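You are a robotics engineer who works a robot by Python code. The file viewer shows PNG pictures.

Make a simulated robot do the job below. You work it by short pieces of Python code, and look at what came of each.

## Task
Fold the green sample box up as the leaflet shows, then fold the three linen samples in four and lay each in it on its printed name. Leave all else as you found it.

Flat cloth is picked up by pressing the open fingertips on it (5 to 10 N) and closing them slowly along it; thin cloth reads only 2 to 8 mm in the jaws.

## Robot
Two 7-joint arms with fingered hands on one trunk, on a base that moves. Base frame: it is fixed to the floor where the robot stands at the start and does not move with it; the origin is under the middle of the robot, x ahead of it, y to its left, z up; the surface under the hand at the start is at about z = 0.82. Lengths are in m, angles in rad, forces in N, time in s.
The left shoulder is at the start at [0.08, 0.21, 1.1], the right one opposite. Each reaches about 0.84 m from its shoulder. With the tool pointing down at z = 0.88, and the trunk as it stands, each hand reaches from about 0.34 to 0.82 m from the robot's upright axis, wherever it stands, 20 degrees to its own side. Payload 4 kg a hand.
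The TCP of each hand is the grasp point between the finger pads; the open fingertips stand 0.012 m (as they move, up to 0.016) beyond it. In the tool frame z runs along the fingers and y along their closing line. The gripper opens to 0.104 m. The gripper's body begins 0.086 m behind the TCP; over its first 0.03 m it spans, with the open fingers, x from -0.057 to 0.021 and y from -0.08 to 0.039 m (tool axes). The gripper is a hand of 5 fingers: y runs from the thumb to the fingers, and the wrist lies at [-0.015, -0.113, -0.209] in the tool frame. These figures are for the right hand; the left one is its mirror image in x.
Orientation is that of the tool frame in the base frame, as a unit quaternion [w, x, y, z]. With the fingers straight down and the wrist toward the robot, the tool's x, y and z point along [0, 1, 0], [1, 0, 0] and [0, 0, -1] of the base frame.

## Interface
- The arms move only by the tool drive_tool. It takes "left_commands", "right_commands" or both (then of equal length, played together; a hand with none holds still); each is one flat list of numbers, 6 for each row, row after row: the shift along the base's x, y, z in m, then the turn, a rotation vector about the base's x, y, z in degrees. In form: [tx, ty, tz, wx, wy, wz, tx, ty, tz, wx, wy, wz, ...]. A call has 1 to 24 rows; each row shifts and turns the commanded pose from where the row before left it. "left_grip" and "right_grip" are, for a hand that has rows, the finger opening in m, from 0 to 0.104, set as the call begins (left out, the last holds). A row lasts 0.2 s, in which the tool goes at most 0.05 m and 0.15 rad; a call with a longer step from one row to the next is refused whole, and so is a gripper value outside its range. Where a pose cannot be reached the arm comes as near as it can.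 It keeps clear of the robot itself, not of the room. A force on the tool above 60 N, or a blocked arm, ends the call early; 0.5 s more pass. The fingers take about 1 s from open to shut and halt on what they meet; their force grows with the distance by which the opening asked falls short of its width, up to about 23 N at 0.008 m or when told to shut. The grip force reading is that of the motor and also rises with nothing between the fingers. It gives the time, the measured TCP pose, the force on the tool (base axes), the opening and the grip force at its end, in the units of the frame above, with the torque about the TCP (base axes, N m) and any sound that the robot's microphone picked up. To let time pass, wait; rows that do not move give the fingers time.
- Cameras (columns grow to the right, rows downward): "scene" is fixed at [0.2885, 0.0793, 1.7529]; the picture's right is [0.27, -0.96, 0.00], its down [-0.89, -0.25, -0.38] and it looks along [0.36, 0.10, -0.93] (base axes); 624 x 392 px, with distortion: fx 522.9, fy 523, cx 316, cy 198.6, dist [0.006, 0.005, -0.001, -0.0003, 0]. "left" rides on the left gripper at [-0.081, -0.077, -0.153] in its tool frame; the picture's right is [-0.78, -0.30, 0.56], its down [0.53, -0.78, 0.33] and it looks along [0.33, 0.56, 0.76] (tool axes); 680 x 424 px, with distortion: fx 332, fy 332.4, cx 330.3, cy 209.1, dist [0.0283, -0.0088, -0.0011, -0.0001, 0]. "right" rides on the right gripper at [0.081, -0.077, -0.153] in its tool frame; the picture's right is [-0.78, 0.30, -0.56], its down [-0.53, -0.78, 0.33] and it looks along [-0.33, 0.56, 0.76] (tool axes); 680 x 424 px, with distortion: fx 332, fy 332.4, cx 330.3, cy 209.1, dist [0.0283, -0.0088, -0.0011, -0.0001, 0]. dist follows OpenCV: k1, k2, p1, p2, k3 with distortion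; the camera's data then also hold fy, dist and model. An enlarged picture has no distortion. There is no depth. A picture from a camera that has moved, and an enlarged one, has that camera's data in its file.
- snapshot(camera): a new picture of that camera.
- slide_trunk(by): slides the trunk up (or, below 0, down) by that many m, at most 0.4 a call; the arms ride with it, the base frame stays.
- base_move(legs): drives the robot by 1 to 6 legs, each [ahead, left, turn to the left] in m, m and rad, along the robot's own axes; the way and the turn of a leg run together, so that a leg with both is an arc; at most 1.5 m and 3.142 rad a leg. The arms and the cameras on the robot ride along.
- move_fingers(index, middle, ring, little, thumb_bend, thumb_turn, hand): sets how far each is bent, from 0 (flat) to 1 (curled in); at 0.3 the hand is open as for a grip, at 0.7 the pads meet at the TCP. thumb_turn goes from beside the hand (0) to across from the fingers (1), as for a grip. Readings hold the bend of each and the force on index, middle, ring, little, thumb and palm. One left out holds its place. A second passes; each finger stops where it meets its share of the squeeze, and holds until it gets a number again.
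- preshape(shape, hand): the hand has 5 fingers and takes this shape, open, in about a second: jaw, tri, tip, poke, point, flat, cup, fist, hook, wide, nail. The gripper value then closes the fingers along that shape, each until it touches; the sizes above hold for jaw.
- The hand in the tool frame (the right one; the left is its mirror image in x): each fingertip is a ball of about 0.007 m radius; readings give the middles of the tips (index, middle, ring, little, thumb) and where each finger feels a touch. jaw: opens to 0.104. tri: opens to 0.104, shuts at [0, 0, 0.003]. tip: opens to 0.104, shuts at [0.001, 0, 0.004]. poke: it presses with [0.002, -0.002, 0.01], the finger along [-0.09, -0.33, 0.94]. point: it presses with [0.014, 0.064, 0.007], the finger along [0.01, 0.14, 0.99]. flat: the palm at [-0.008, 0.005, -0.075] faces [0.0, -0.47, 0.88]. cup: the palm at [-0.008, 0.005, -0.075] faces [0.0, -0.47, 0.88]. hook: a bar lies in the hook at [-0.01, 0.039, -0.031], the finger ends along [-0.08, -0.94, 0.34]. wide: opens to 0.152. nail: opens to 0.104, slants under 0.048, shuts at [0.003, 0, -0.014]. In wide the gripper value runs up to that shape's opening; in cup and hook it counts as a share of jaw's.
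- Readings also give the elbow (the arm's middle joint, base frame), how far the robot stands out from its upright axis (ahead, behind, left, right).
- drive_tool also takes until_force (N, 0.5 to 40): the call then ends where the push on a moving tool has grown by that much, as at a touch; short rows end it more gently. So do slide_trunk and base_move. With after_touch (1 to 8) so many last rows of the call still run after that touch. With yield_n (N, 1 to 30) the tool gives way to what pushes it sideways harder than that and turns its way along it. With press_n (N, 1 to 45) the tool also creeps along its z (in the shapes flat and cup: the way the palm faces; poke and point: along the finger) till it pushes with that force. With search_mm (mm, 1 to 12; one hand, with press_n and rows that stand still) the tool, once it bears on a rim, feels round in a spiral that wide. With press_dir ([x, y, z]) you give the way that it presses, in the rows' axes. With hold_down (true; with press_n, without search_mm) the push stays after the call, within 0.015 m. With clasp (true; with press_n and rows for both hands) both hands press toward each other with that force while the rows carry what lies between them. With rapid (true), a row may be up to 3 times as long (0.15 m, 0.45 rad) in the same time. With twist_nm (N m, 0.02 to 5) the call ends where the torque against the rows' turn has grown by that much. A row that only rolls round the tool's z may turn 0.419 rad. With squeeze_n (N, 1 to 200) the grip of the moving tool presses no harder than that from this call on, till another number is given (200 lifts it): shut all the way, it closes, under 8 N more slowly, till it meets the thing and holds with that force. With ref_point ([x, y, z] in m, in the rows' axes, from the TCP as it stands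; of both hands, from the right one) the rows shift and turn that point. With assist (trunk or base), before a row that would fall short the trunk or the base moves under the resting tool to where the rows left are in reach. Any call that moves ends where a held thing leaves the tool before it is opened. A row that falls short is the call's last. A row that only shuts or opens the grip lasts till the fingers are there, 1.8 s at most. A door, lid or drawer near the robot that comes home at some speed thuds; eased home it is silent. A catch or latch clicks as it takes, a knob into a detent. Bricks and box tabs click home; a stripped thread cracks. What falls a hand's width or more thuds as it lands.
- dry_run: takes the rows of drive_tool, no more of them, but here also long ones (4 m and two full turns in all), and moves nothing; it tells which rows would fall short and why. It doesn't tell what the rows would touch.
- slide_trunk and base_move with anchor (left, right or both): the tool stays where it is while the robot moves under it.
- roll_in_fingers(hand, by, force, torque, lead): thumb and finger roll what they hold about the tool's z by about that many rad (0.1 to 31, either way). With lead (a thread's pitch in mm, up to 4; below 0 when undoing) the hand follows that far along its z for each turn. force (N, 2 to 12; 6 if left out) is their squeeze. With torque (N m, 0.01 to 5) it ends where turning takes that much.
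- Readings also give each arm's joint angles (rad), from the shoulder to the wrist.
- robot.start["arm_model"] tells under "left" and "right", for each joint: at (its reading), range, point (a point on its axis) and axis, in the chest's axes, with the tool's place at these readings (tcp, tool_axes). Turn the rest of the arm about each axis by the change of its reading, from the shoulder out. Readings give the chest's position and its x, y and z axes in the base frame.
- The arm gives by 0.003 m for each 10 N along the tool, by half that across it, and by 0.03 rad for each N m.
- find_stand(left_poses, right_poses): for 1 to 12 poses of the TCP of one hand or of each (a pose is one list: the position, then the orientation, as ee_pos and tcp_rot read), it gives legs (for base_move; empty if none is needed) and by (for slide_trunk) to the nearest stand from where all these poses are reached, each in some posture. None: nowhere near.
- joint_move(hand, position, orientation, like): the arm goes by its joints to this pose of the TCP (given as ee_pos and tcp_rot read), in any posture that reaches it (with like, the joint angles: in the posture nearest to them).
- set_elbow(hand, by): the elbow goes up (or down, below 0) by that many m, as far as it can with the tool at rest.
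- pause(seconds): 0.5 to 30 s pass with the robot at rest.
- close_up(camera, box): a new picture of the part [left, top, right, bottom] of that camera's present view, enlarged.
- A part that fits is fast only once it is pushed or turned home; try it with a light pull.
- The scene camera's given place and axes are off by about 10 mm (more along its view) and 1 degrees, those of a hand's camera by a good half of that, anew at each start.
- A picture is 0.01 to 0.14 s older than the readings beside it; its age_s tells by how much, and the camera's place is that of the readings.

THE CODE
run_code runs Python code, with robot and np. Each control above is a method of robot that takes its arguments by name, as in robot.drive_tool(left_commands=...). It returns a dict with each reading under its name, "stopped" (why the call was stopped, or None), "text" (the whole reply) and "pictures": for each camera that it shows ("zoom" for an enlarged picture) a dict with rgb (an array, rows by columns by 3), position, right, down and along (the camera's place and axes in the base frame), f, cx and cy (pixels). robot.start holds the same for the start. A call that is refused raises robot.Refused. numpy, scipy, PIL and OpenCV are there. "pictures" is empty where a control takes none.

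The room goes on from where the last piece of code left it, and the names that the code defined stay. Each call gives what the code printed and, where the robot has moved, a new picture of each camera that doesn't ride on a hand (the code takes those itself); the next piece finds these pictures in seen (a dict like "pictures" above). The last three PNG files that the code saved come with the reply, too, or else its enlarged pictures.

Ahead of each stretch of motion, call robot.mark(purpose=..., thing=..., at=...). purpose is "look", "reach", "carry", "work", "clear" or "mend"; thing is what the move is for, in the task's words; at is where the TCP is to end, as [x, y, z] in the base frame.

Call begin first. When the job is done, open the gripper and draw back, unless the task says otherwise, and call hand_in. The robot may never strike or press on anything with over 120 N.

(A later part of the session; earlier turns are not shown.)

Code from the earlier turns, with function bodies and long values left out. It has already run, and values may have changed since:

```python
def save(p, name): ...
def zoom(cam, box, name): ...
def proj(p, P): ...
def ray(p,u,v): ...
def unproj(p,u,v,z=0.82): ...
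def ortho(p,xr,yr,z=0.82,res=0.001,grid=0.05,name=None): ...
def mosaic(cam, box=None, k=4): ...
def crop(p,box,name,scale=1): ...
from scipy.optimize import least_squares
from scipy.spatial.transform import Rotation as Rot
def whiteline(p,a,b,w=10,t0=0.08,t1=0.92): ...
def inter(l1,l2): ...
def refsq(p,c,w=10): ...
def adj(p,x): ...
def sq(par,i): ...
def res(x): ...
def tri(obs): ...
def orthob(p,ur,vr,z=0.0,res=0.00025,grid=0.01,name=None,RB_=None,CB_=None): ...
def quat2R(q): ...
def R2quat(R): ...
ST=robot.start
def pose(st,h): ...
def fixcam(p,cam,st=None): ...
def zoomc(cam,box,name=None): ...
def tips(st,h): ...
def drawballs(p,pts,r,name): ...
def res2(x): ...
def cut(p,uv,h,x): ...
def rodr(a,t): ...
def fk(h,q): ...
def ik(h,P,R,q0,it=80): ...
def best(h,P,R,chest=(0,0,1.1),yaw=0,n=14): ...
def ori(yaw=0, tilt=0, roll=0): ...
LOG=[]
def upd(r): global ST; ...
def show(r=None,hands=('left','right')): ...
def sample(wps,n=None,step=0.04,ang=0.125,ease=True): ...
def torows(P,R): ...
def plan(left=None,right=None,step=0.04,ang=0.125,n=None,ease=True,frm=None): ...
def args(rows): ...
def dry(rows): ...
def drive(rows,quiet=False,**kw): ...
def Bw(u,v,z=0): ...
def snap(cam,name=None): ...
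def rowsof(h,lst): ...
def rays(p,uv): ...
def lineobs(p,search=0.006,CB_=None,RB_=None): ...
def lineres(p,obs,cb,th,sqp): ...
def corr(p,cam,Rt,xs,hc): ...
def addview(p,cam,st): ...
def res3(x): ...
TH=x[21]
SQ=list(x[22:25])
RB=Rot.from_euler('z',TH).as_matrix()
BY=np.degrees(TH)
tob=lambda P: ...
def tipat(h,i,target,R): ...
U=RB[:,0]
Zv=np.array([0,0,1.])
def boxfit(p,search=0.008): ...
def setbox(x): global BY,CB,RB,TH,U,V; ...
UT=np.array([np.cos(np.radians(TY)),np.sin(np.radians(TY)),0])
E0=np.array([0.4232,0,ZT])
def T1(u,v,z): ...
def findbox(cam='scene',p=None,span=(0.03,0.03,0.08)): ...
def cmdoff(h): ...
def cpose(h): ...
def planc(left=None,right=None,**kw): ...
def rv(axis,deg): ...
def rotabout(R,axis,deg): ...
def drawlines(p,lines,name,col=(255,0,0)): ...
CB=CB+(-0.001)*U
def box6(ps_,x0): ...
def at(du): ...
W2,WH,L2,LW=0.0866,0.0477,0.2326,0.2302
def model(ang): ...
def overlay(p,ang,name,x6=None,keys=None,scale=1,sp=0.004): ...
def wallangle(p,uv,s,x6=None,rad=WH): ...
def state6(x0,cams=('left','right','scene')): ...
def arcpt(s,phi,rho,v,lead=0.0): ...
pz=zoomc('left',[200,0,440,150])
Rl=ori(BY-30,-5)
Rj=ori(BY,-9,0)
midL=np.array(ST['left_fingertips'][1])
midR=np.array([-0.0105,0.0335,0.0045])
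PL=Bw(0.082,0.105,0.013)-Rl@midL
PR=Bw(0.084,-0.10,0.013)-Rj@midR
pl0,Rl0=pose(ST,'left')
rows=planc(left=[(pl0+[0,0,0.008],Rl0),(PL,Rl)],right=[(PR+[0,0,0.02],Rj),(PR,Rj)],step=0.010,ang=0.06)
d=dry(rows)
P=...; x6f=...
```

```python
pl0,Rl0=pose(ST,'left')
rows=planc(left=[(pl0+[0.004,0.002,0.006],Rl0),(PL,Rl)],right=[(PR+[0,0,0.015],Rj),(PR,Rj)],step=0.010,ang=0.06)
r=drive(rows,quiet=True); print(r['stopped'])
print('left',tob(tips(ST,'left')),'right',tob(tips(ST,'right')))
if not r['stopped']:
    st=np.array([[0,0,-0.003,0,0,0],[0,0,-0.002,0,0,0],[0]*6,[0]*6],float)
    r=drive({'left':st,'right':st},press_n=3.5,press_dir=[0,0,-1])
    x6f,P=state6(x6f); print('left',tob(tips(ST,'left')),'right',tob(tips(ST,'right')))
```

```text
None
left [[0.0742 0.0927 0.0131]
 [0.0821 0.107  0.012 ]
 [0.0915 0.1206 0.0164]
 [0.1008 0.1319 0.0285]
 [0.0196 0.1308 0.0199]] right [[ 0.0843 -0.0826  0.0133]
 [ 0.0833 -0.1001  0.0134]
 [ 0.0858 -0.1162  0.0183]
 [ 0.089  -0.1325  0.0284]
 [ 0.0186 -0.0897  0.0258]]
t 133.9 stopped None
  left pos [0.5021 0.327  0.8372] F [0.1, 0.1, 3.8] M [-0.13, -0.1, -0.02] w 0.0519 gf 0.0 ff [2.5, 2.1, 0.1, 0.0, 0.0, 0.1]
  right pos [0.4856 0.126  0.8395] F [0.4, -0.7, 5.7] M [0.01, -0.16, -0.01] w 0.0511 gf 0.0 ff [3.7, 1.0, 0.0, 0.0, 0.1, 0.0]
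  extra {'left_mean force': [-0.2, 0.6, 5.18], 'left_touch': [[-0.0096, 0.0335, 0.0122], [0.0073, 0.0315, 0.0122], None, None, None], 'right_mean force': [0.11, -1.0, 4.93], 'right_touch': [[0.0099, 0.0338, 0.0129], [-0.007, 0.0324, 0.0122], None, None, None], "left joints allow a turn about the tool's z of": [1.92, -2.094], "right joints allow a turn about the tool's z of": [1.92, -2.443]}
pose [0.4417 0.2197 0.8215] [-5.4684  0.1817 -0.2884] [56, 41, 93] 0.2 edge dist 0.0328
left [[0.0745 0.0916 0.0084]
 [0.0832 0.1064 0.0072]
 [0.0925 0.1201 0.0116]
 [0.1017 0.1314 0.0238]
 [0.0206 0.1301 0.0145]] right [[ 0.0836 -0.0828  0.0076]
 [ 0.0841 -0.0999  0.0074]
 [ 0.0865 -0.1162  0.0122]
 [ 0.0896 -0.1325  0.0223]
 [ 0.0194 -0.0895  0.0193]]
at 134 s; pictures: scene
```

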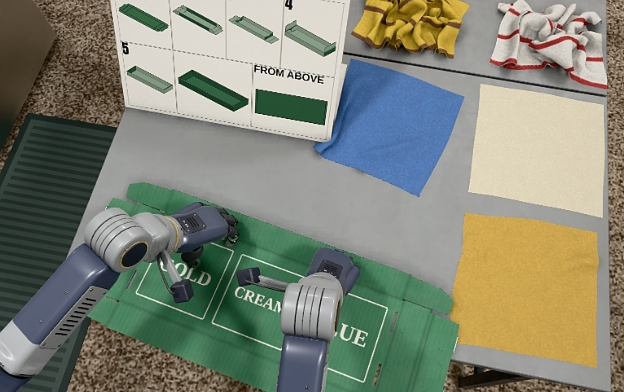

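```python
setbox(np.r_[x6f[:2],x6f[3]])
def rigid(h,c,yaw):
    P,R=pose(ST,h); Q=Rot.from_euler('z',yaw-BY,degrees=True).as_matrix(); return (np.r_[c,CB[2]]+Q@(P-CB),Q@R)
path=[((0.458,0.243),-3.8),((0.483,0.264),0.0),((0.508,0.276),3.9)]
rows=plan(left=[rigid('left',*p) for p in path],right=[rigid('right',*p) for p in path],step=0.009); d=dry(rows)
if 'fall short' not in d['text']:
    r=drive(rows,press_n=3.5,press_dir=[0,0,-1])
    setbox(np.r_[0.503,0.27,np.radians(3)]); findbox('scene',span=(0.04,0.06,0.1))
    x6f,P=state6(np.r_[CB,TH,0,0]); print('left',tob(tips(ST,'left')),'right',tob(tips(ST,'right')))
```

```text
DRY 13 rows: every row is in reach
left fingertips at the last pose, as now bent (base frame): [[0.575, 0.373, 0.829], [0.583, 0.387, 0.829], [0.591, 0.402, 0.833], [0.6, 0.414, 0.845], [0.519, 0.407, 0.836]]
right fingertips at the last pose, as now bent (base frame): [[0.597, 0.198, 0.829], [0.599, 0.182, 0.829], [0.602, 0.166, 0.832], [0.607, 0.15, 0.844], [0.532, 0.188, 0.84]]
t 136.8 stopped None
  left pos [0.5482 0.392  0.8373] F [-0.7, -1.1, 3.5] M [-0.11, -0.09, -0.06] w 0.0519 gf 0.0 ff [2.9, 0.7, 0.1, 0.1, 0.0, 0.0]
  right pos [0.5657 0.1906 0.8396] F [-1.5, 0.8, 2.1] M [0.03, -0.06, 0.01] w 0.0523 gf 0.2 ff [2.9, 1.1, 0.0, 0.0, 0.1, 0.0]
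  extra {'left_touch': [[-0.0098, 0.034, 0.0121], [0.007, 0.0324, 0.0119], None, None, None], 'right_touch': [[0.0046, 0.0362, 0.0112], [-0.0082, 0.0331, 0.0118], None, None, None], "left joints allow a turn about the tool's z of": [1.396, -2.443], "right joints allow a turn about the tool's z of": [1.047, -1.396]}
box scene [0.5057 0.2697 0.8228] yaw 3.23 n 84 rms 0.16 edge dist 0.0999
pose [0.5056 0.2694 0.8242] [ 3.1817 -0.9109  0.016 ] [51, 39, 84] 0.24 edge dist 0.0997
left [[0.0741 0.0987 0.0085]
 [0.0826 0.1136 0.0072]
 [0.0918 0.1274 0.0115]
 [0.101  0.1388 0.0237]
 [0.0198 0.1367 0.0146]] right [[ 0.0876 -0.0759  0.0076]
 [ 0.0896 -0.0922  0.0073]
 [ 0.0895 -0.1094  0.0126]
 [ 0.0927 -0.1256  0.0228]
 [ 0.022  -0.0834  0.0193]]
at 137 s; pictures: scene
```

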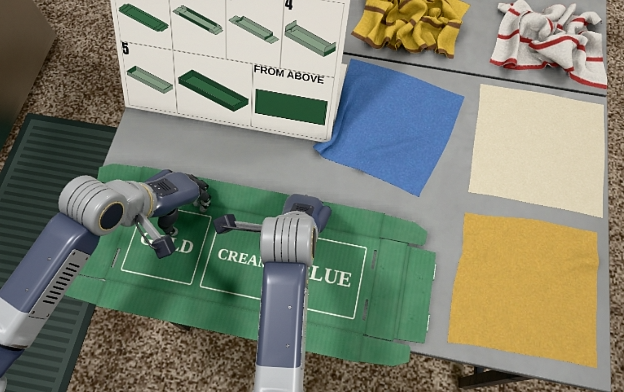

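```python
setbox(np.r_[x6f[:2],x6f[3]])
HOOK=np.array([[0.0081,0.0347,-0.015],[-0.0102,0.0407,-0.0096],[-0.0281,0.0353,-0.0138],[-0.0488,0.0269,-0.0263],[0.0488,0.0485,-0.0412]])
Rh=ori(BY+28,5,-9); print(np.round((HOOK-HOOK[0])@Rh.T@RB*1000))
Rl=ori(BY-75,-0.8); PL=Bw(-0.006,0.03,0.019); VF=-0.10
PRw=Bw(0.152,VF,0.0085)-Rh@HOOK[0]
robot.mark(purpose='reach',thing='green sample box: far wall, and base to hold it down',at=[float(v) for v in PRw])
pl0,Rl0=pose(ST,'left'); p0,Rr=pose(ST,'right')
rows=planc(left=[(pl0+[-0.003,-0.002,0.012],Rl0),(PL+[0.005,0.02,0.008],ori(BY-65,-2)),(PL,Rl)],right=[(p0+[0.003,0,0.035],Rr),(PRw+[0.008,0,0.05],Rh)],step=0.02,ang=0.11); d=dry(rows)
if 'fall short' not in d['text']:
    r=drive(rows,quiet=True); print(r['stopped'])
    upd(robot.preshape(shape='hook',hand='right'))
    print('left',tob(tips(ST,'left')),'right',tob(tips(ST,'right')))
    r=drive(rowsof('left',[(0,0,-0.004),(0,0,-0.003),(0,0,-0.002),(0,0,-0.002),(0,0,-0.002),(0,0,0),(0,0,0)]),press_n=43,hold_down=True)
    x6f,P=state6(x6f); save(P['right'],'a.png')
```

```text
[[  0.   0.   0.]
 [ 14. -14.  -2.]
 [ 17. -32.   5.]
 [ 17. -53.  19.]
 [-10.  45.  21.]]
DRY 9 rows: every row is in reach
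left fingertips at the last pose, as now bent (base frame): [[0.503, 0.267, 0.837], [0.52, 0.271, 0.837], [0.535, 0.276, 0.841], [0.55, 0.278, 0.852], [0.488, 0.331, 0.839]]
right fingertips at the last pose, as now bent (base frame): [[0.675, 0.174, 0.862], [0.683, 0.16, 0.865], [0.691, 0.146, 0.871], [0.699, 0.135, 0.886], [0.62, 0.134, 0.859]]
None
left [[-0.0021 -0.0034  0.0125]
 [ 0.0144  0.0015  0.0121]
 [ 0.0306  0.0048  0.0165]
 [ 0.045   0.007   0.0287]
 [-0.0129  0.063   0.0153]] right [[ 0.1598 -0.1004  0.0591]
 [ 0.1735 -0.1154  0.0562]
 [ 0.1773 -0.1328  0.0638]
 [ 0.1771 -0.1511  0.0795]
 [ 0.1514 -0.0544  0.0801]]
t 142.6 stopped None
  left pos [0.5005 0.2979 0.834 ] F [-4.2, 4.8, 44.7] M [-0.41, 0.18, -0.02] w 0.0503 gf 0.0 ff [23.1, 6.6, 0.0, 0.0, 15.3, 0.0]
  right pos [0.6463 0.1505 0.8667] F [-0.5, -0.2, 0.8] M [0.01, -0.01, -0.03] w 0.0398 gf 0.0 ff [0.1, 0.1, 0.0, 0.0, 0.0, 0.0]
  extra {'left_mean force': [-3.02, 2.94, 46.04], 'left_still pressing with': 43, 'left_touch': [[-0.01, 0.0327, 0.0116], [0.008, 0.0311, 0.0121], None, None, [-0.0044, -0.0384, 0.0116]], 'right_mean force': [0.17, -0.3, -0.03], "left joints allow a turn about the tool's z of": [1.571, -4.014]}
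pose [0.5079 0.2703 0.8206] [ 3.4799 -0.6519 -0.2209] [76, 21, 65] 0.45 edge dist 0.1021
at 143 s; pictures: scene, a.png
```

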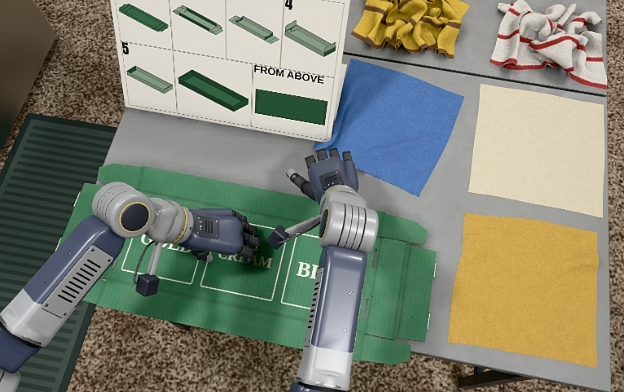

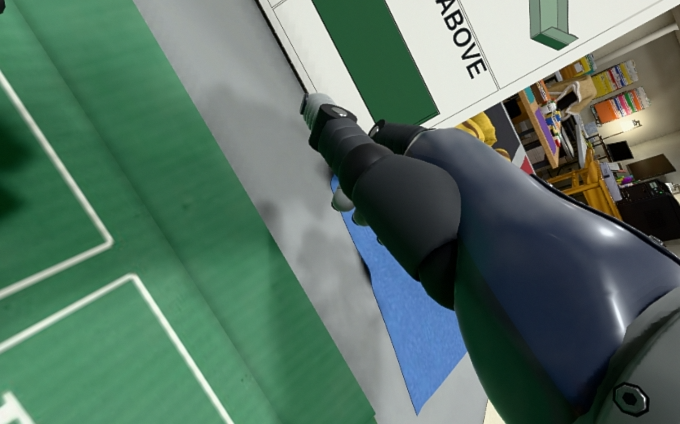

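```python
def flatfit(cams=('scene','left','right'),pr=True):
    P={c:snap(c) for c in cams}
    for it in range(2):
        O={c:lineobs(p,0.009 if it==0 else 0.005) for c,p in P.items()}
        s=least_squares(lambda x:np.concatenate([lineres(P[c],o,np.r_[x[:2],CB[2]],x[2],SQ) for c,o in O.items() if len(o)])/0.0005,np.r_[CB[:2],TH],loss='soft_l1' if it==0 else 'cauchy')
        setbox(s.x)
    if pr: print('box',CB,'yaw %.2f'%BY,[len(o) for o in O.values()],'med %.2f'%(np.median(np.abs(s.fun))*0.5),'edge dist %.4f'%((CB-E0)@UT))
    return P
P=flatfit(); c0=CB.copy(); y0=BY
robot.mark(purpose='work',thing='green sample box: fold the far wall up',at=[float(v) for v in tipat('right',0,arcpt(1,113,0.041,VF),Rh)[0]])
r=drive(planc(right=[tipat('right',0,Bw(0.152,VF,0.022),Rh),tipat('right',0,Bw(0.143,VF,0.0092),Rh)],step=0.012),quiet=True); print(r['stopped'],tob(tips(ST,'right'))[:2],ST['right_ft_force'])
wps=[tipat('right',0,Bw(0.130,VF,0.0098),Rh)]+[tipat('right',0,arcpt(1,ph,0.0415,VF,0.004),Rh) for ph in(24,38,52,66)]
r=drive(planc(right=wps,step=0.006))
P=flatfit(); print('right',tob(tips(ST,'right'))[0])
if np.linalg.norm(CB-c0)<0.008 and abs(BY-y0)<2 and not r['stopped']:
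    wps=[tipat('right',0,arcpt(1,ph,0.0405,VF,0.004),Rh) for ph in(80,96,113)]
    r=drive(planc(right=wps,step=0.006))
    P=flatfit(); print('right',tob(tips(ST,'right'))[0])
overlay(P['left'],{'far':125},'a.png',keys=['far']); save(P['right'],'b.png')
```

```text
box [0.5073 0.2697 0.8228] yaw 3.45 [65, 75, 21] med 0.33 edge dist 0.1015
None [[ 0.1424 -0.0988  0.0084]
 [ 0.1556 -0.1148  0.0074]] [-0.8, 0.7, -0.5]
t 147.8 stopped None
  left pos [0.5007 0.2961 0.8344] F [-5.8, 2.9, 45.1] M [-0.15, 0.09, 0.13] w 0.0532 gf 0.1 ff [13.0, 13.5, 0.0, 0.0, 18.2, 0.0]
  right pos [0.5956 0.1504 0.8411] F [10.5, 2.0, -6.2] M [-0.2, 0.35, -0.22] w 0.0399 gf 0.1 ff [12.7, 0.0, 0.0, 0.1, 0.1, 0.0]
  extra {'left_still pressing with': 43, 'left_touch': [[-0.0094, 0.0374, 0.0129], [0.0085, 0.0303, 0.0121], None, None, [-0.0039, -0.0393, 0.0118]], 'right_touch': [[0.0091, 0.0309, -0.0175], None, None, None, None], "right joints allow a turn about the tool's z of": [1.92, -1.396]}
box [0.507  0.2694 0.8228] yaw 3.37 [59, 74, 36] med 0.33 edge dist 0.1011
right [ 0.1073 -0.1001  0.0346]
t 150.1 stopped None
  left pos [0.4999 0.298  0.8341] F [-6.3, 2.3, 43.1] M [-0.3, 0.06, 0.16] w 0.053 gf 0.0 ff [14.8, 12.4, 0.0, 0.1, 15.9, 0.0]
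  right pos [0.5625 0.1479 0.8416] F [12.2, 1.5, 2.7] M [0.05, 0.12, -0.26] w 0.04 gf 0.0 ff [11.1, 0.0, 0.0, 0.0, 0.1, 0.1]
  extra {'left_still pressing with': 43, 'left_touch': [[-0.0102, 0.0373, 0.011], [0.0092, 0.0317, 0.0105], None, None, [-0.0038, -0.0395, 0.0114]], 'right_touch': [[0.0117, 0.0277, -0.01], None, None, None, None], "right joints allow a turn about the tool's z of": [2.094, -1.745]}
box [0.5063 0.2692 0.8228] yaw 3.23 [56, 60, 28] med 0.38 edge dist 0.1004
right [ 0.0712 -0.1006  0.0375]
at 150 s; pictures: scene, a.png, b.png
```

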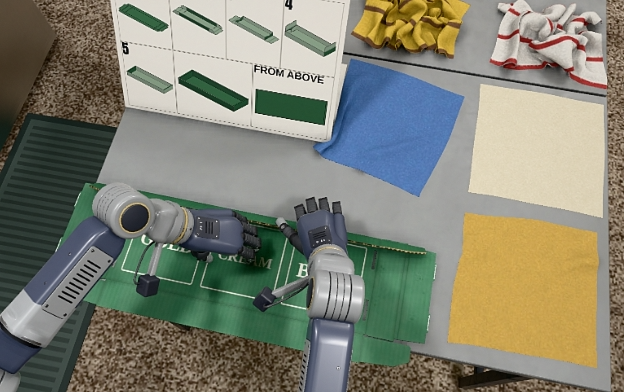

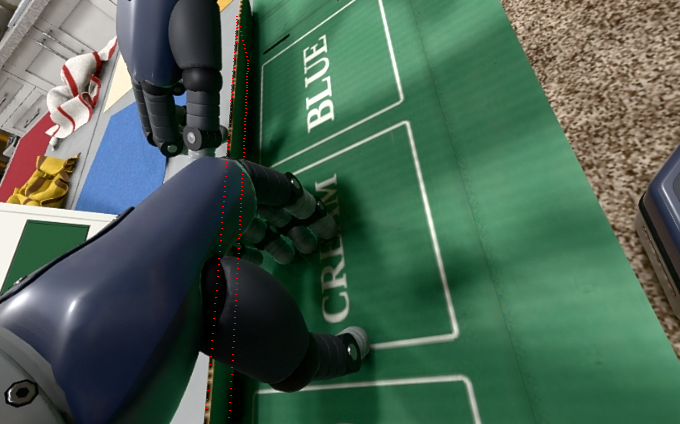

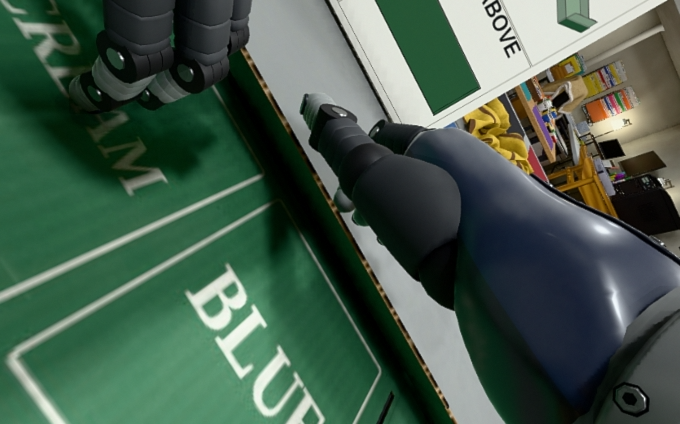

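```python
wps=[tipat('right',0,arcpt(1,ph,0.041,VF,0.001),Rh) for ph in(96,77)]
r=drive({'right':np.vstack([planc(right=wps,step=0.008)['right'],np.zeros((2,6))])})
P=flatfit(); q=tob(tips(ST,'right'))[0]; print('right',q,np.degrees(np.arctan2(q[2]+0.001,q[0]-W2)))
overlay(P['left'],{'far':88},'a.png',keys=['far']); overlay(P['right'],{'far':88},'b.png',keys=['far'])
```

```text
t 152.0 stopped None
  left pos [0.4999 0.2977 0.8343] F [-5.2, 1.2, 42.8] M [0.09, 0.1, 0.04] w 0.0525 gf 0.0 ff [6.8, 15.3, 0.1, 0.0, 20.7, 0.0]
  right pos [0.5889 0.1476 0.8464] F [2.8, -0.7, 1.3] M [0.03, 0.03, -0.1] w 0.0399 gf 0.0 ff [2.7, 0.0, 0.1, 0.1, 0.0, 0.1]
  extra {'left_mean force': [-4.8, 1.22, 42.97], 'left_still pressing with': 43, 'left_touch': [[-0.0097, 0.0328, 0.0107], [0.0075, 0.0333, 0.0116], None, None, [-0.0041, -0.039, 0.0118]], 'right_mean force': [2.7, 0.53, 2.05], 'right_touch': [[0.0094, 0.0283, -0.0174], None, None, None, None], "right joints allow a turn about the tool's z of": [1.92, -1.396]}
box [0.506  0.2692 0.8228] yaw 3.14 [61, 74, 36] med 0.59 edge dist 0.1001
right [ 0.0975 -0.102   0.0411] 75.47419091513562
at 152 s; pictures: scene, a.png, b.png
```

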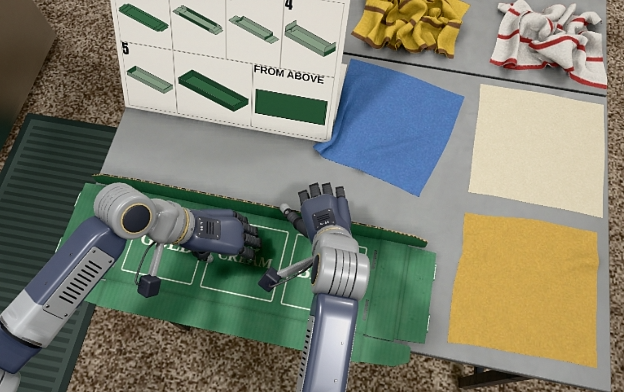

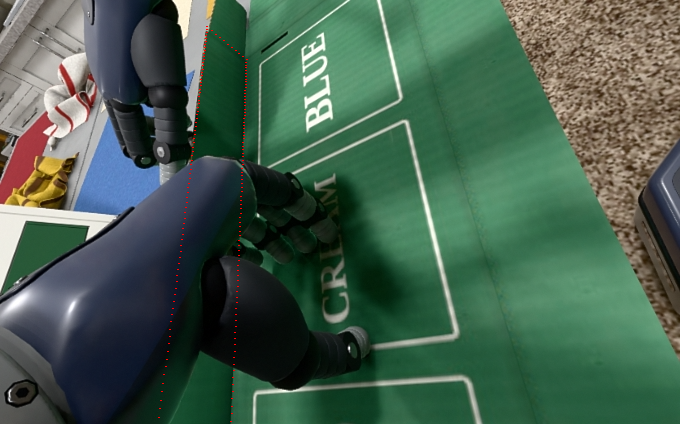

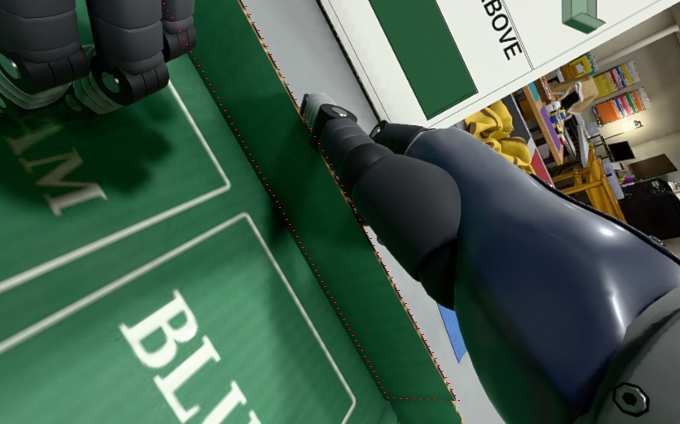

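```python
pl0,Rl0=pose(ST,'left'); ax=Rl0[:,1]*[1,1,0]; ax/=np.linalg.norm(ax)
r=drive(rowsof('left',[np.r_[0,0,0,ax*a] for a in (3,5,5,3)]+[(0,0,0)]),ref_point=[0,0,-0.008],press_n=40,press_dir=[0,0,-1],hold_down=True)
P=flatfit(); print('left',tob(tips(ST,'left')))
if tob(tips(ST,'left'))[3,0]<0.042:
    wps=[tipat('right',0,arcpt(1,ph,0.0405,VF,0.004),Rh) for ph in(95,113,132)]
    r=drive(planc(right=wps,step=0.007))
    P=flatfit(); q=tob(tips(ST,'right')); print('right',q,np.degrees(np.arctan2(q[0,2]+0.001,q[0,0]-W2)))
    overlay(P['left'],{'far':142},'a.png',keys=['far']); overlay(P['right'],{'far':142},'b.png',keys=['far'])
```

```text
t 153.7 stopped None
  left pos [0.4965 0.2933 0.8353] F [-7.5, 1.5, 40.3] M [-0.95, -0.07, -0.23] w 0.0478 gf 0.1 ff [35.7, 0.0, 0.0, 0.0, 4.5, 0.1]
  right pos [0.5889 0.1473 0.8462] F [1.6, -1.0, 0.4] M [0.03, 0.06, -0.09] w 0.0402 gf 0.0 ff [2.7, 0.0, 0.0, 0.0, 0.1, 0.1]
  extra {'left_still pressing with': 40, 'left_touch': [[-0.0082, 0.0308, 0.0126], None, None, None, [-0.0012, -0.0348, 0.0121]], 'right_touch': [[0.0101, 0.0284, -0.0185], None, None, None, None], "left joints allow a turn about the tool's z of": [2.618, -2.967]}
box [0.5058 0.2691 0.8228] yaw 3.04 [73, 73, 38] med 0.32 edge dist 0.0999
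left [[-0.0039 -0.0051  0.0079]
 [ 0.0119 -0.004   0.0131]
 [ 0.0261 -0.0006  0.021 ]
 [ 0.0364  0.0012  0.0369]
 [-0.0136  0.0553  0.0094]]
t 155.8 stopped None
  left pos [0.4955 0.2956 0.8357] F [-5.9, 2.8, 40.7] M [-0.65, 0.03, -0.24] w 0.0504 gf 0.1 ff [30.5, 0.1, 0.0, 0.0, 10.0, 0.1]
  right pos [0.5519 0.1444 0.8363] F [14.4, 0.7, 5.6] M [0.16, 0.0, -0.36] w 0.0402 gf 0.0 ff [14.2, 0.0, 0.1, 0.0, 0.0, 0.0]
  extra {'left_still pressing with': 40, 'left_touch': [[-0.0099, 0.0326, 0.0109], None, None, None, [-0.0039, -0.0365, 0.0117]], 'right_touch': [[0.0109, 0.0323, -0.0095], None, None, None, None], "right joints allow a turn about the tool's z of": [2.269, -1.745]}
box [0.5051 0.269  0.8228] yaw 2.87 [49, 53, 28] med 0.38 edge dist 0.0992
right [[ 0.0665 -0.1015  0.0314]
 [ 0.0768 -0.1187  0.0299]
 [ 0.0782 -0.1357  0.036 ]
 [ 0.0746 -0.1549  0.0524]
 [ 0.0542 -0.057   0.0503]] 121.8445812490609
at 156 s; pictures: scene, a.png, b.png
```

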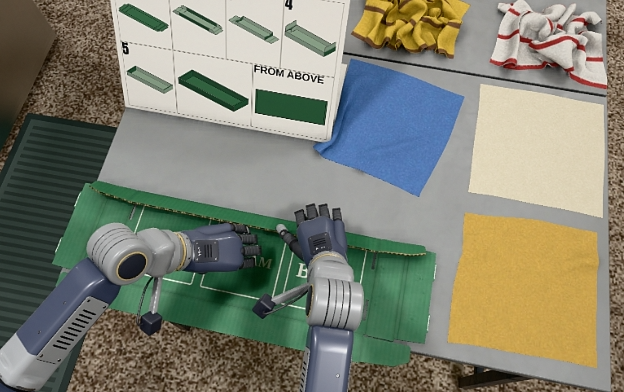

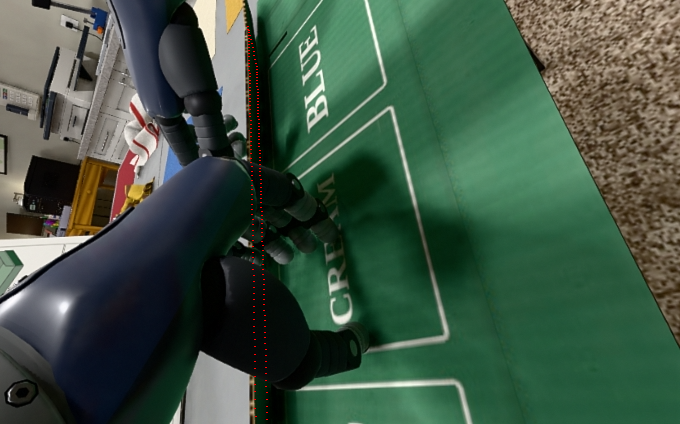

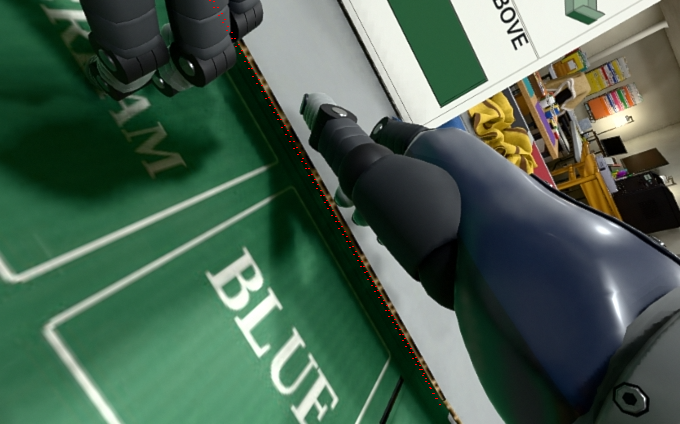

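```python
r=drive(rowsof('right',[-0.0028*U-0.0012*Zv]*2+[(0,0,0)]),quiet=True)
q=tob(tips(ST,'right')); print(ST['right_ft_force'],q[0],np.degrees(np.arctan2(q[0,2]+0.001,q[0,0]-W2)))
pr=snap('right'); overlay(pr,{'far':142},'b.png',keys=['far'])
robot.mark(purpose='clear',thing='green sample box: let the far wall go',at=[float(v) for v in tipat('right',0,Bw(0.115,VF-0.01,0.075),Rh)[0]])
wps=[tipat('right',0,arcpt(1,ph,0.042,VF),Rh) for ph in(110,88,66)]+[tipat('right',0,Bw(0.118,VF-0.005,0.055),Rh),tipat('right',0,Bw(0.110,VF-0.01,0.08),Rh)]
r=drive(planc(right=wps,step=0.012))
P=flatfit()
overlay(P['left'],{'far':90},'a.png',keys=['far'])
```

```text
[17.8, 1.0, 9.5] [ 0.0627 -0.1002  0.0353] 123.3239579797856
t 160.1 stopped None
  left pos [0.4967 0.2974 0.8365] F [-8.0, 5.5, 41.1] M [-0.79, 0.05, 0.0] w 0.0545 gf 0.0 ff [32.0, 0.0, 0.1, 0.1, 9.2, 0.0]
  right pos [0.5986 0.138  0.8851] F [-0.7, -0.8, -0.4] M [0.01, 0.01, 0.0] w 0.0402 gf 0.0 ff [0.0, 0.0, 0.1, 0.1, 0.0, 0.1]
  extra {'left_still pressing with': 40, 'left_touch': [[-0.0094, 0.0367, 0.0125], None, None, None, [-0.0046, -0.0405, 0.0124]], "right joints allow a turn about the tool's z of": [1.92, -1.396]}
box [0.5052 0.2691 0.8228] yaw 2.80 [77, 69, 36] med 0.71 edge dist 0.0993
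at 160 s; pictures: scene, b.png, a.png
```

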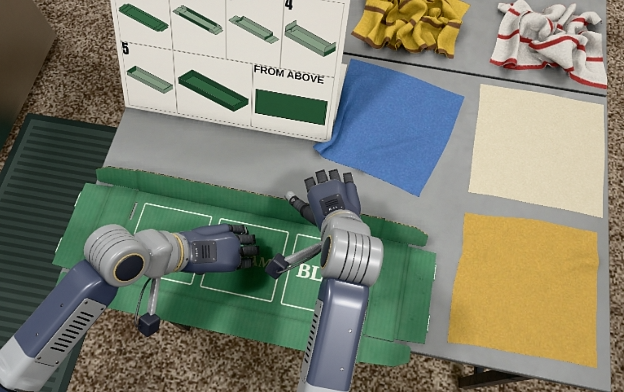

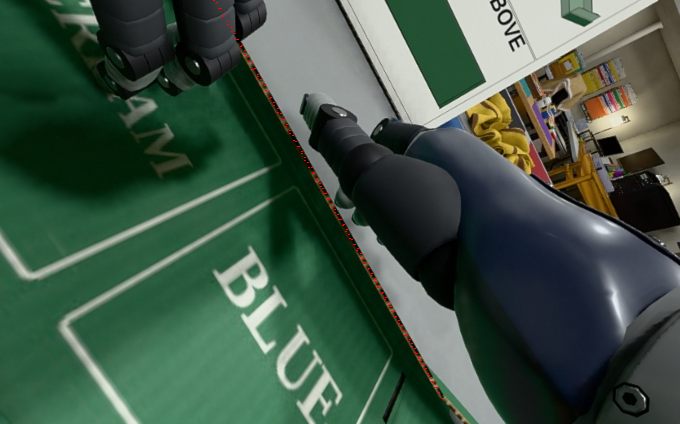

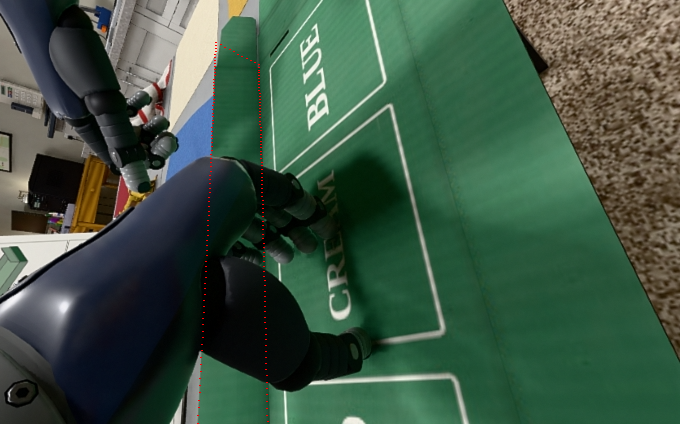

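```python
print([l for l in LOG[-2].split('\n') if 'force' in l or 'touch' in l or 'ee_pos' in l])
pz=zoomc('scene',[300,195,440,285]); overlay(pz,{'far':75},'a.png',keys=['far','fr'],scale=1.3,sp=0.002)
overlay(P['right'],{'far':75},'b.png',keys=['far'])
```

```text
['left_ee_pos: [0.4958, 0.2964, 0.8364]', 'left_ft_force: [-7.7, 4.2, 42.1]', 'left_grip_force: 0.1', 'left_finger forces: [26.0, 0.1, 0.0, 0.1, 16.1, 0.0]', 'left_touch: [[-0.0098, 0.0335, 0.0132], -, -, -, [-0.0051, -0.038, 0.0118]]', 'right_ee_pos: [0.5486, 0.1468, 0.8389]', 'right_ft_force: [17.8, 1.0, 9.5]', 'right_grip_force: 0.0', 'right_finger forces: [19.6, 0.0, 0.0, 0.0, 0.0, 0.0]', 'right_touch: [[0.0113, 0.0326, -0.0102], -, -, -, -]']
at 160 s; pictures: a.png, b.png
```

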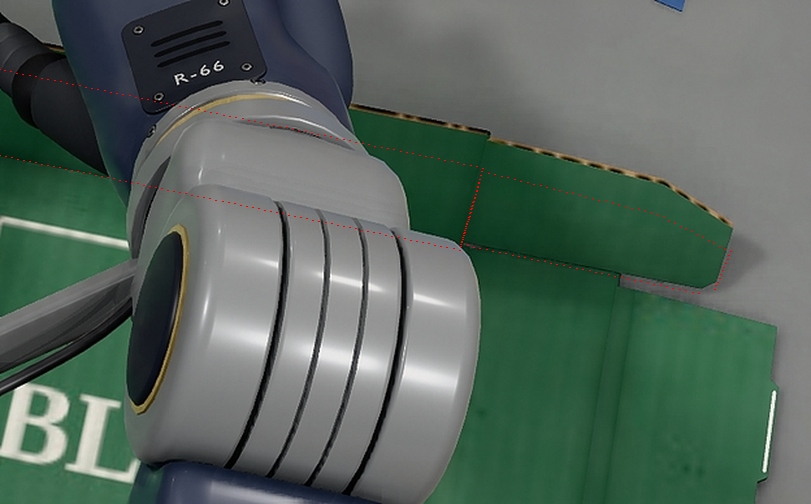

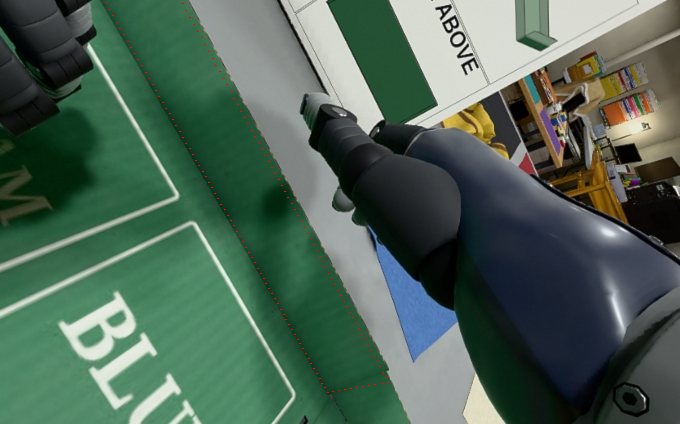

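```python
print(wallangle(pz,(490/1.3,134/1.3),1),wallangle(pz,(360/1.3,110/1.3),1))
pz2=zoomc('scene',[85,155,225,240]); overlay(pz2,{'far':55},'a.png',keys=['far','fl'],scale=1.3,sp=0.002)
overlay(pz,{'far':55},'b.png',keys=['far','fr'],scale=1.3,sp=0.002)
```

```text
[56.5, -14.4] [58.0, -16.0]
at 160 s; pictures: a.png, b.png
```

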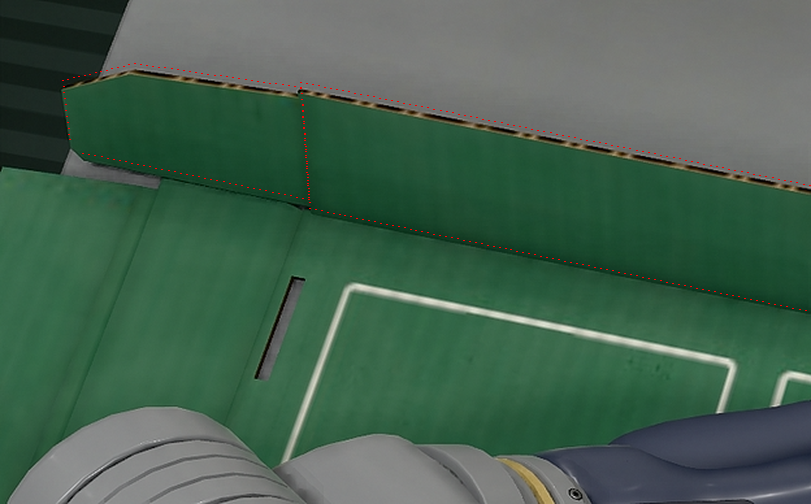

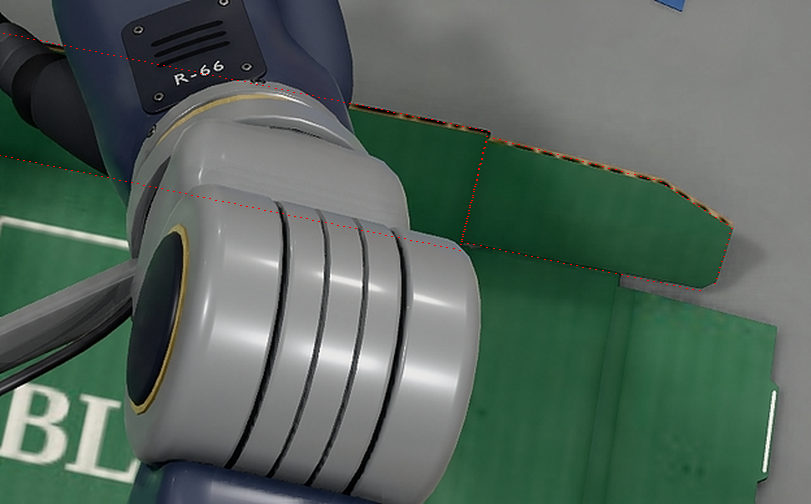

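```python
NAILT=np.array([0.0007,-0.0304,-0.015]); NAILI=np.array([0.0015,0.0304,-0.0136])
Rn=ori(BY+18,28,0); VN=-0.10
def th(p,R): return (np.asarray(p)-R@NAILT,R)
robot.mark(purpose='reach',thing='green sample box: near wall',at=[float(v) for v in th(Bw(-0.128,VN,-0.014),Rn)[0]])
p0,Rr=pose(ST,'right')
wps=[th(Bw(-0.05,VN-0.02,0.075),ori(BY+22,14,-4)),th(Bw(-0.140,VN-0.005,0.035),Rn),th(Bw(-0.156,VN,-0.004),Rn),th(Bw(-0.147,VN,-0.015),Rn),th(Bw(-0.128,VN,-0.015),Rn)]
rows=planc(right=wps,step=0.02); d=dry(rows)
if 'fall short' not in d['text']:
    upd(robot.preshape(shape='nail',hand='right'))
    r=drive(rows,right_grip=0.046)
    print(tob(tips(ST,'right')),ST['right_joint angles'],ST['right_elbow'])
    P=flatfit(); save(P['right'],'a.png')
```

```text
DRY 15 rows: every row is in reach
right fingertips at the last pose, as now bent (base frame): [[0.432, 0.189, 0.838], [0.444, 0.173, 0.836], [0.443, 0.155, 0.836], [0.435, 0.132, 0.845], [0.418, 0.228, 0.867]]
t 164.6 stopped None
  left pos [0.4964 0.2952 0.8364] F [-3.0, 0.6, 38.7] M [-0.85, -0.08, -0.24] w 0.0512 gf 0.0 ff [32.4, 0.0, 0.0, 0.0, 6.6, 0.1]
  right pos [0.4145 0.1725 0.8074] F [-0.8, -0.1, 0.6] M [-0.01, 0.01, 0.03] w 0.0453 gf 0.1 ff [0.1, 0.0, 0.0, 0.0, 0.1, 0.0]
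  extra {'left_still pressing with': 40, 'left_touch': [[-0.0094, 0.0343, 0.0122], None, None, None, [-0.003, -0.0371, 0.0126]], "right joints allow a turn about the tool's z of": [4.887, -0.698]}
[[-0.0769 -0.085   0.0108]
 [-0.1172 -0.1091  0.0241]
 [-0.118  -0.1259  0.0291]
 [-0.1187 -0.1371  0.0349]
 [-0.1281 -0.1019 -0.0178]] [-1.157, -0.208, 0.447, 1.719, -0.585, -0.52, 0.763] [0.0099, -0.1125, 0.9281]
box [0.5058 0.269  0.8228] yaw 3.06 [108, 65, 31] med 0.23 edge dist 0.0999
at 165 s; pictures: scene, a.png
```

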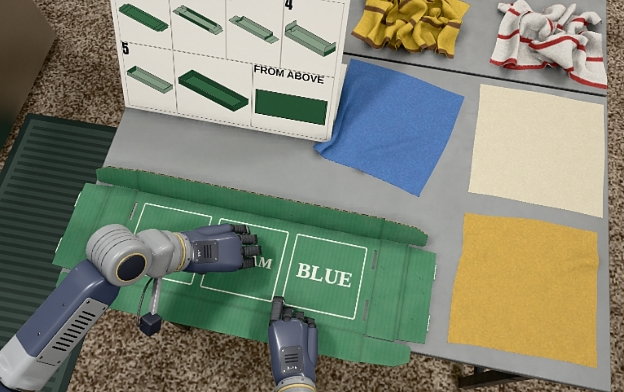

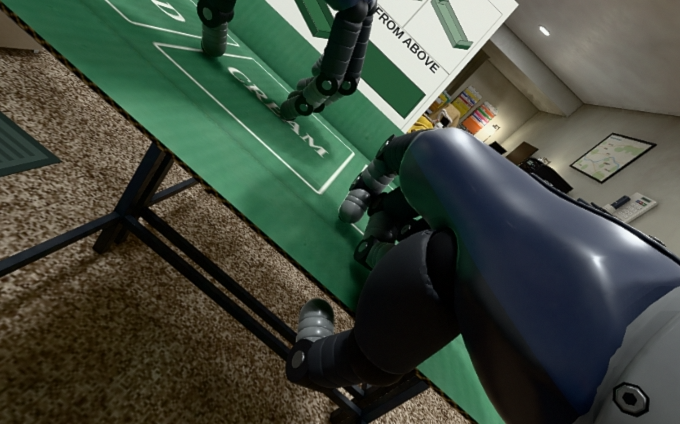

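```python
UNDER=P['right']
robot.mark(purpose='work',thing='green sample box: fold the near wall up',at=[float(v) for v in th(arcpt(-1,122,0.04,VN),Rn)[0]])
r=drive(rowsof('left',[(0,0,0)]*2),press_n=45,press_dir=[0,0,-1],hold_down=True,quiet=True)
c0=CB.copy(); y0=BY
def thumbinfo():
    q=tob(tips(ST,'right'))[4]; ph=np.degrees(np.arctan2(q[2]+0.001,-q[0]-W2)); rho=np.hypot(q[2]+0.001,-q[0]-W2)
    print('t',ST['t'],'thumb',q,'rho %.4f phi %.1f theta %.1f'%(rho,ph,ph+np.degrees(np.arcsin(0.009/rho))),'F',ST['right_ft_force'],'ff',ST['right_finger forces'],ST['stopped'])
r=drive(planc(right=[th(arcpt(-1,ph,0.040,VN,ld),Rn) for ph,ld in[(-8,0.002),(10,0.005),(28,0.005),(46,0.005),(64,0.005)]],step=0.0065),quiet=True)
P=flatfit(); thumbinfo()
if np.linalg.norm(CB-c0)<0.008 and abs(BY-y0)<2.5 and not r['stopped']:
    r=drive(planc(right=[th(arcpt(-1,ph,0.040,VN,0.005),Rn) for ph in(82,102,122)],step=0.0065))
    P=flatfit(); thumbinfo()
overlay(P['left'],{'near':135},'a.png',keys=['near']); overlay(P['right'],{'near':135},'b.png',keys=['near'])
```

```text
box [0.5121 0.268  0.8228] yaw 4.59 [95, 65, 56] med 0.20 edge dist 0.1062
t 168.2 thumb [-0.1099 -0.0981  0.0279] rho 0.0371 phi 51.1 theta 65.1 F [-10.2, -4.2, -14.7] ff [0.0, 0.0, 0.0, 0.0, 15.6, 0.0] None
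t 170.5 stopped None
  left pos [0.5027 0.2961 0.8355] F [9.5, -2.0, 43.4] M [-0.53, -0.11, 0.43] w 0.0543 gf 0.1 ff [28.9, 0.1, 0.0, 0.1, 15.9, 0.1]
  right pos [0.4889 0.1755 0.8567] F [-7.2, 0.8, 6.3] M [-0.08, 0.2, -0.1] w 0.0458 gf 0.0 ff [0.0, 0.1, 0.0, 0.0, 9.9, 0.0]
  extra {'left_still pressing with': 45, 'left_touch': [[-0.01, 0.0369, 0.0119], None, None, None, [-0.0037, -0.0394, 0.0115]], 'right_touch': [None, None, None, None, [-0.0041, -0.0236, -0.0078]], "right joints allow a turn about the tool's z of": [3.491, 0.0]}
box [0.5131 0.2679 0.8228] yaw 4.85 [63, 32, 52] med 0.35 edge dist 0.1071
t 170.5 thumb [-0.0637 -0.0993  0.0342] rho 0.0420 phi 123.1 theta 135.4 F [-7.2, 0.8, 6.3] ff [0.0, 0.1, 0.0, 0.0, 9.9, 0.0] None
at 170 s; pictures: scene, a.png, b.png
```

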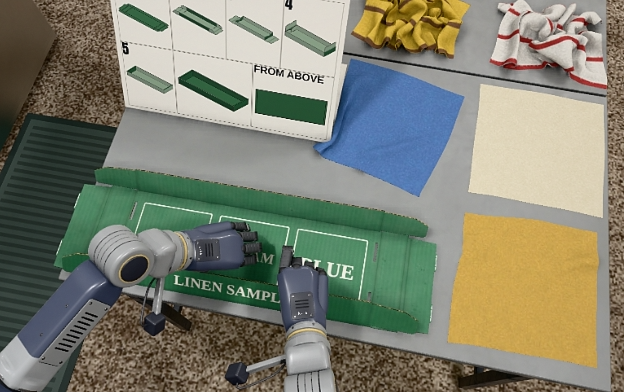

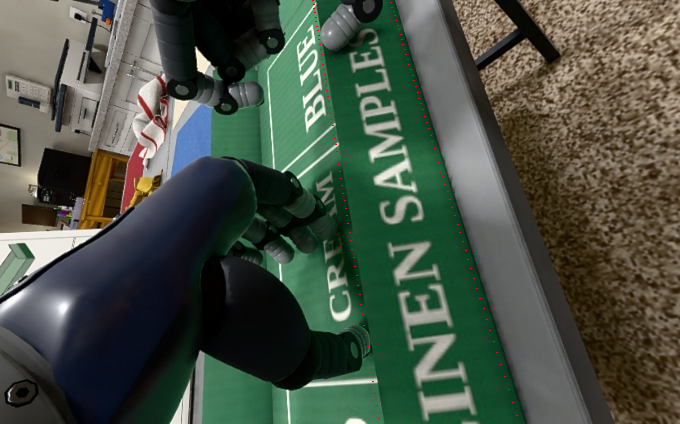

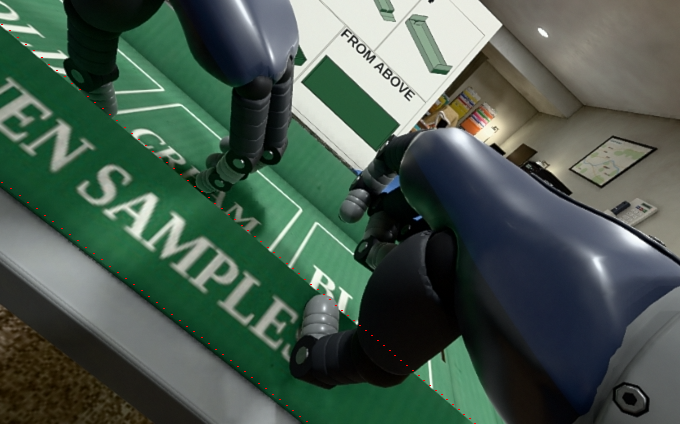

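```python
for s in (2,5):
    upd(robot.pause(seconds=s)); thumbinfo()
```

```text
t 172.5 thumb [-0.0636 -0.0984  0.035 ] rho 0.0428 phi 122.6 theta 134.7 F [-2.8, 0.8, 9.4] ff [0.0, 0.0, 0.0, 0.0, 8.5, 0.1] None
t 177.5 thumb [-0.0638 -0.0986  0.0349] rho 0.0426 phi 122.4 theta 134.6 F [-3.3, -1.5, 9.1] ff [0.0, 0.1, 0.0, 0.0, 8.9, 0.0] None
at 177 s; pictures: scene
```

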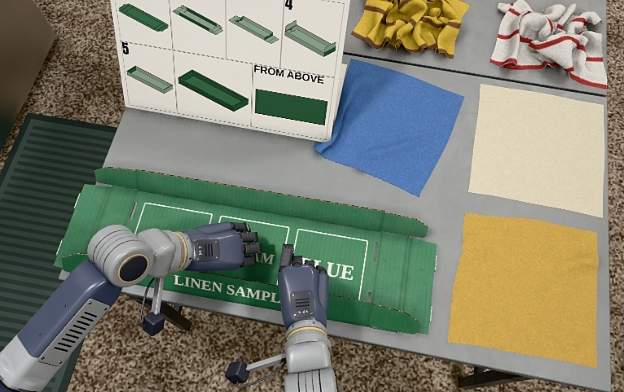

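```python
rows=planc(right=[th(arcpt(-1,ph,0.0405,VN,0.003),Rn) for ph in(134,146)],step=0.003,ease=False)
r=drive(rows,until_force=4)
P=flatfit(); thumbinfo()
overlay(P['left'],{'near':150},'a.png',keys=['near']); overlay(P['right'],{'near':150},'b.png',keys=['near'])
```

```text
t 178.6 stopped stopped in row 3 (right hand): the force on the tool changed by as much as was asked; the commanded pose now lies on the row's line, as far along as the tool got
  left pos [0.5009 0.2943 0.8369] F [7.4, -2.6, 45.0] M [-0.34, -0.07, 0.33] w 0.0518 gf 0.0 ff [27.1, 0.0, 0.1, 0.1, 17.8, 0.0]
  right pos [0.4916 0.1753 0.8624] F [-6.6, -0.8, 2.3] M [-0.05, 0.09, -0.04] w 0.0474 gf 0.0 ff [0.0, 0.1, 0.0, 0.1, 6.4, 0.0]
  extra {'left_still pressing with': 45, 'left_touch': [[-0.0097, 0.0345, 0.0118], None, None, None, [-0.0031, -0.0384, 0.0127]], 'right_touch': [None, None, None, None, [-0.0003, -0.0265, -0.006]], "right joints allow a turn about the tool's z of": [3.491, 0.0], 'stopped in row 3 (right hand)': "the force on the tool changed by as much as was asked; the commanded pose now lies on the row's line, as far along as the tool got"}
box [0.513  0.2682 0.8228] yaw 4.74 [61, 43, 48] med 0.58 edge dist 0.1071
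t 178.6 thumb [-0.0631 -0.0985  0.038 ] rho 0.0456 phi 121.1 theta 132.5 F [-6.6, -0.8, 2.3] ff [0.0, 0.1, 0.0, 0.1, 6.4, 0.0] stopped in row 3 (right hand): the force on the tool changed by as much as was asked; the commanded pose now lies on the row's line, as far along as the tool got
at 179 s; pictures: scene, a.png, b.png
```

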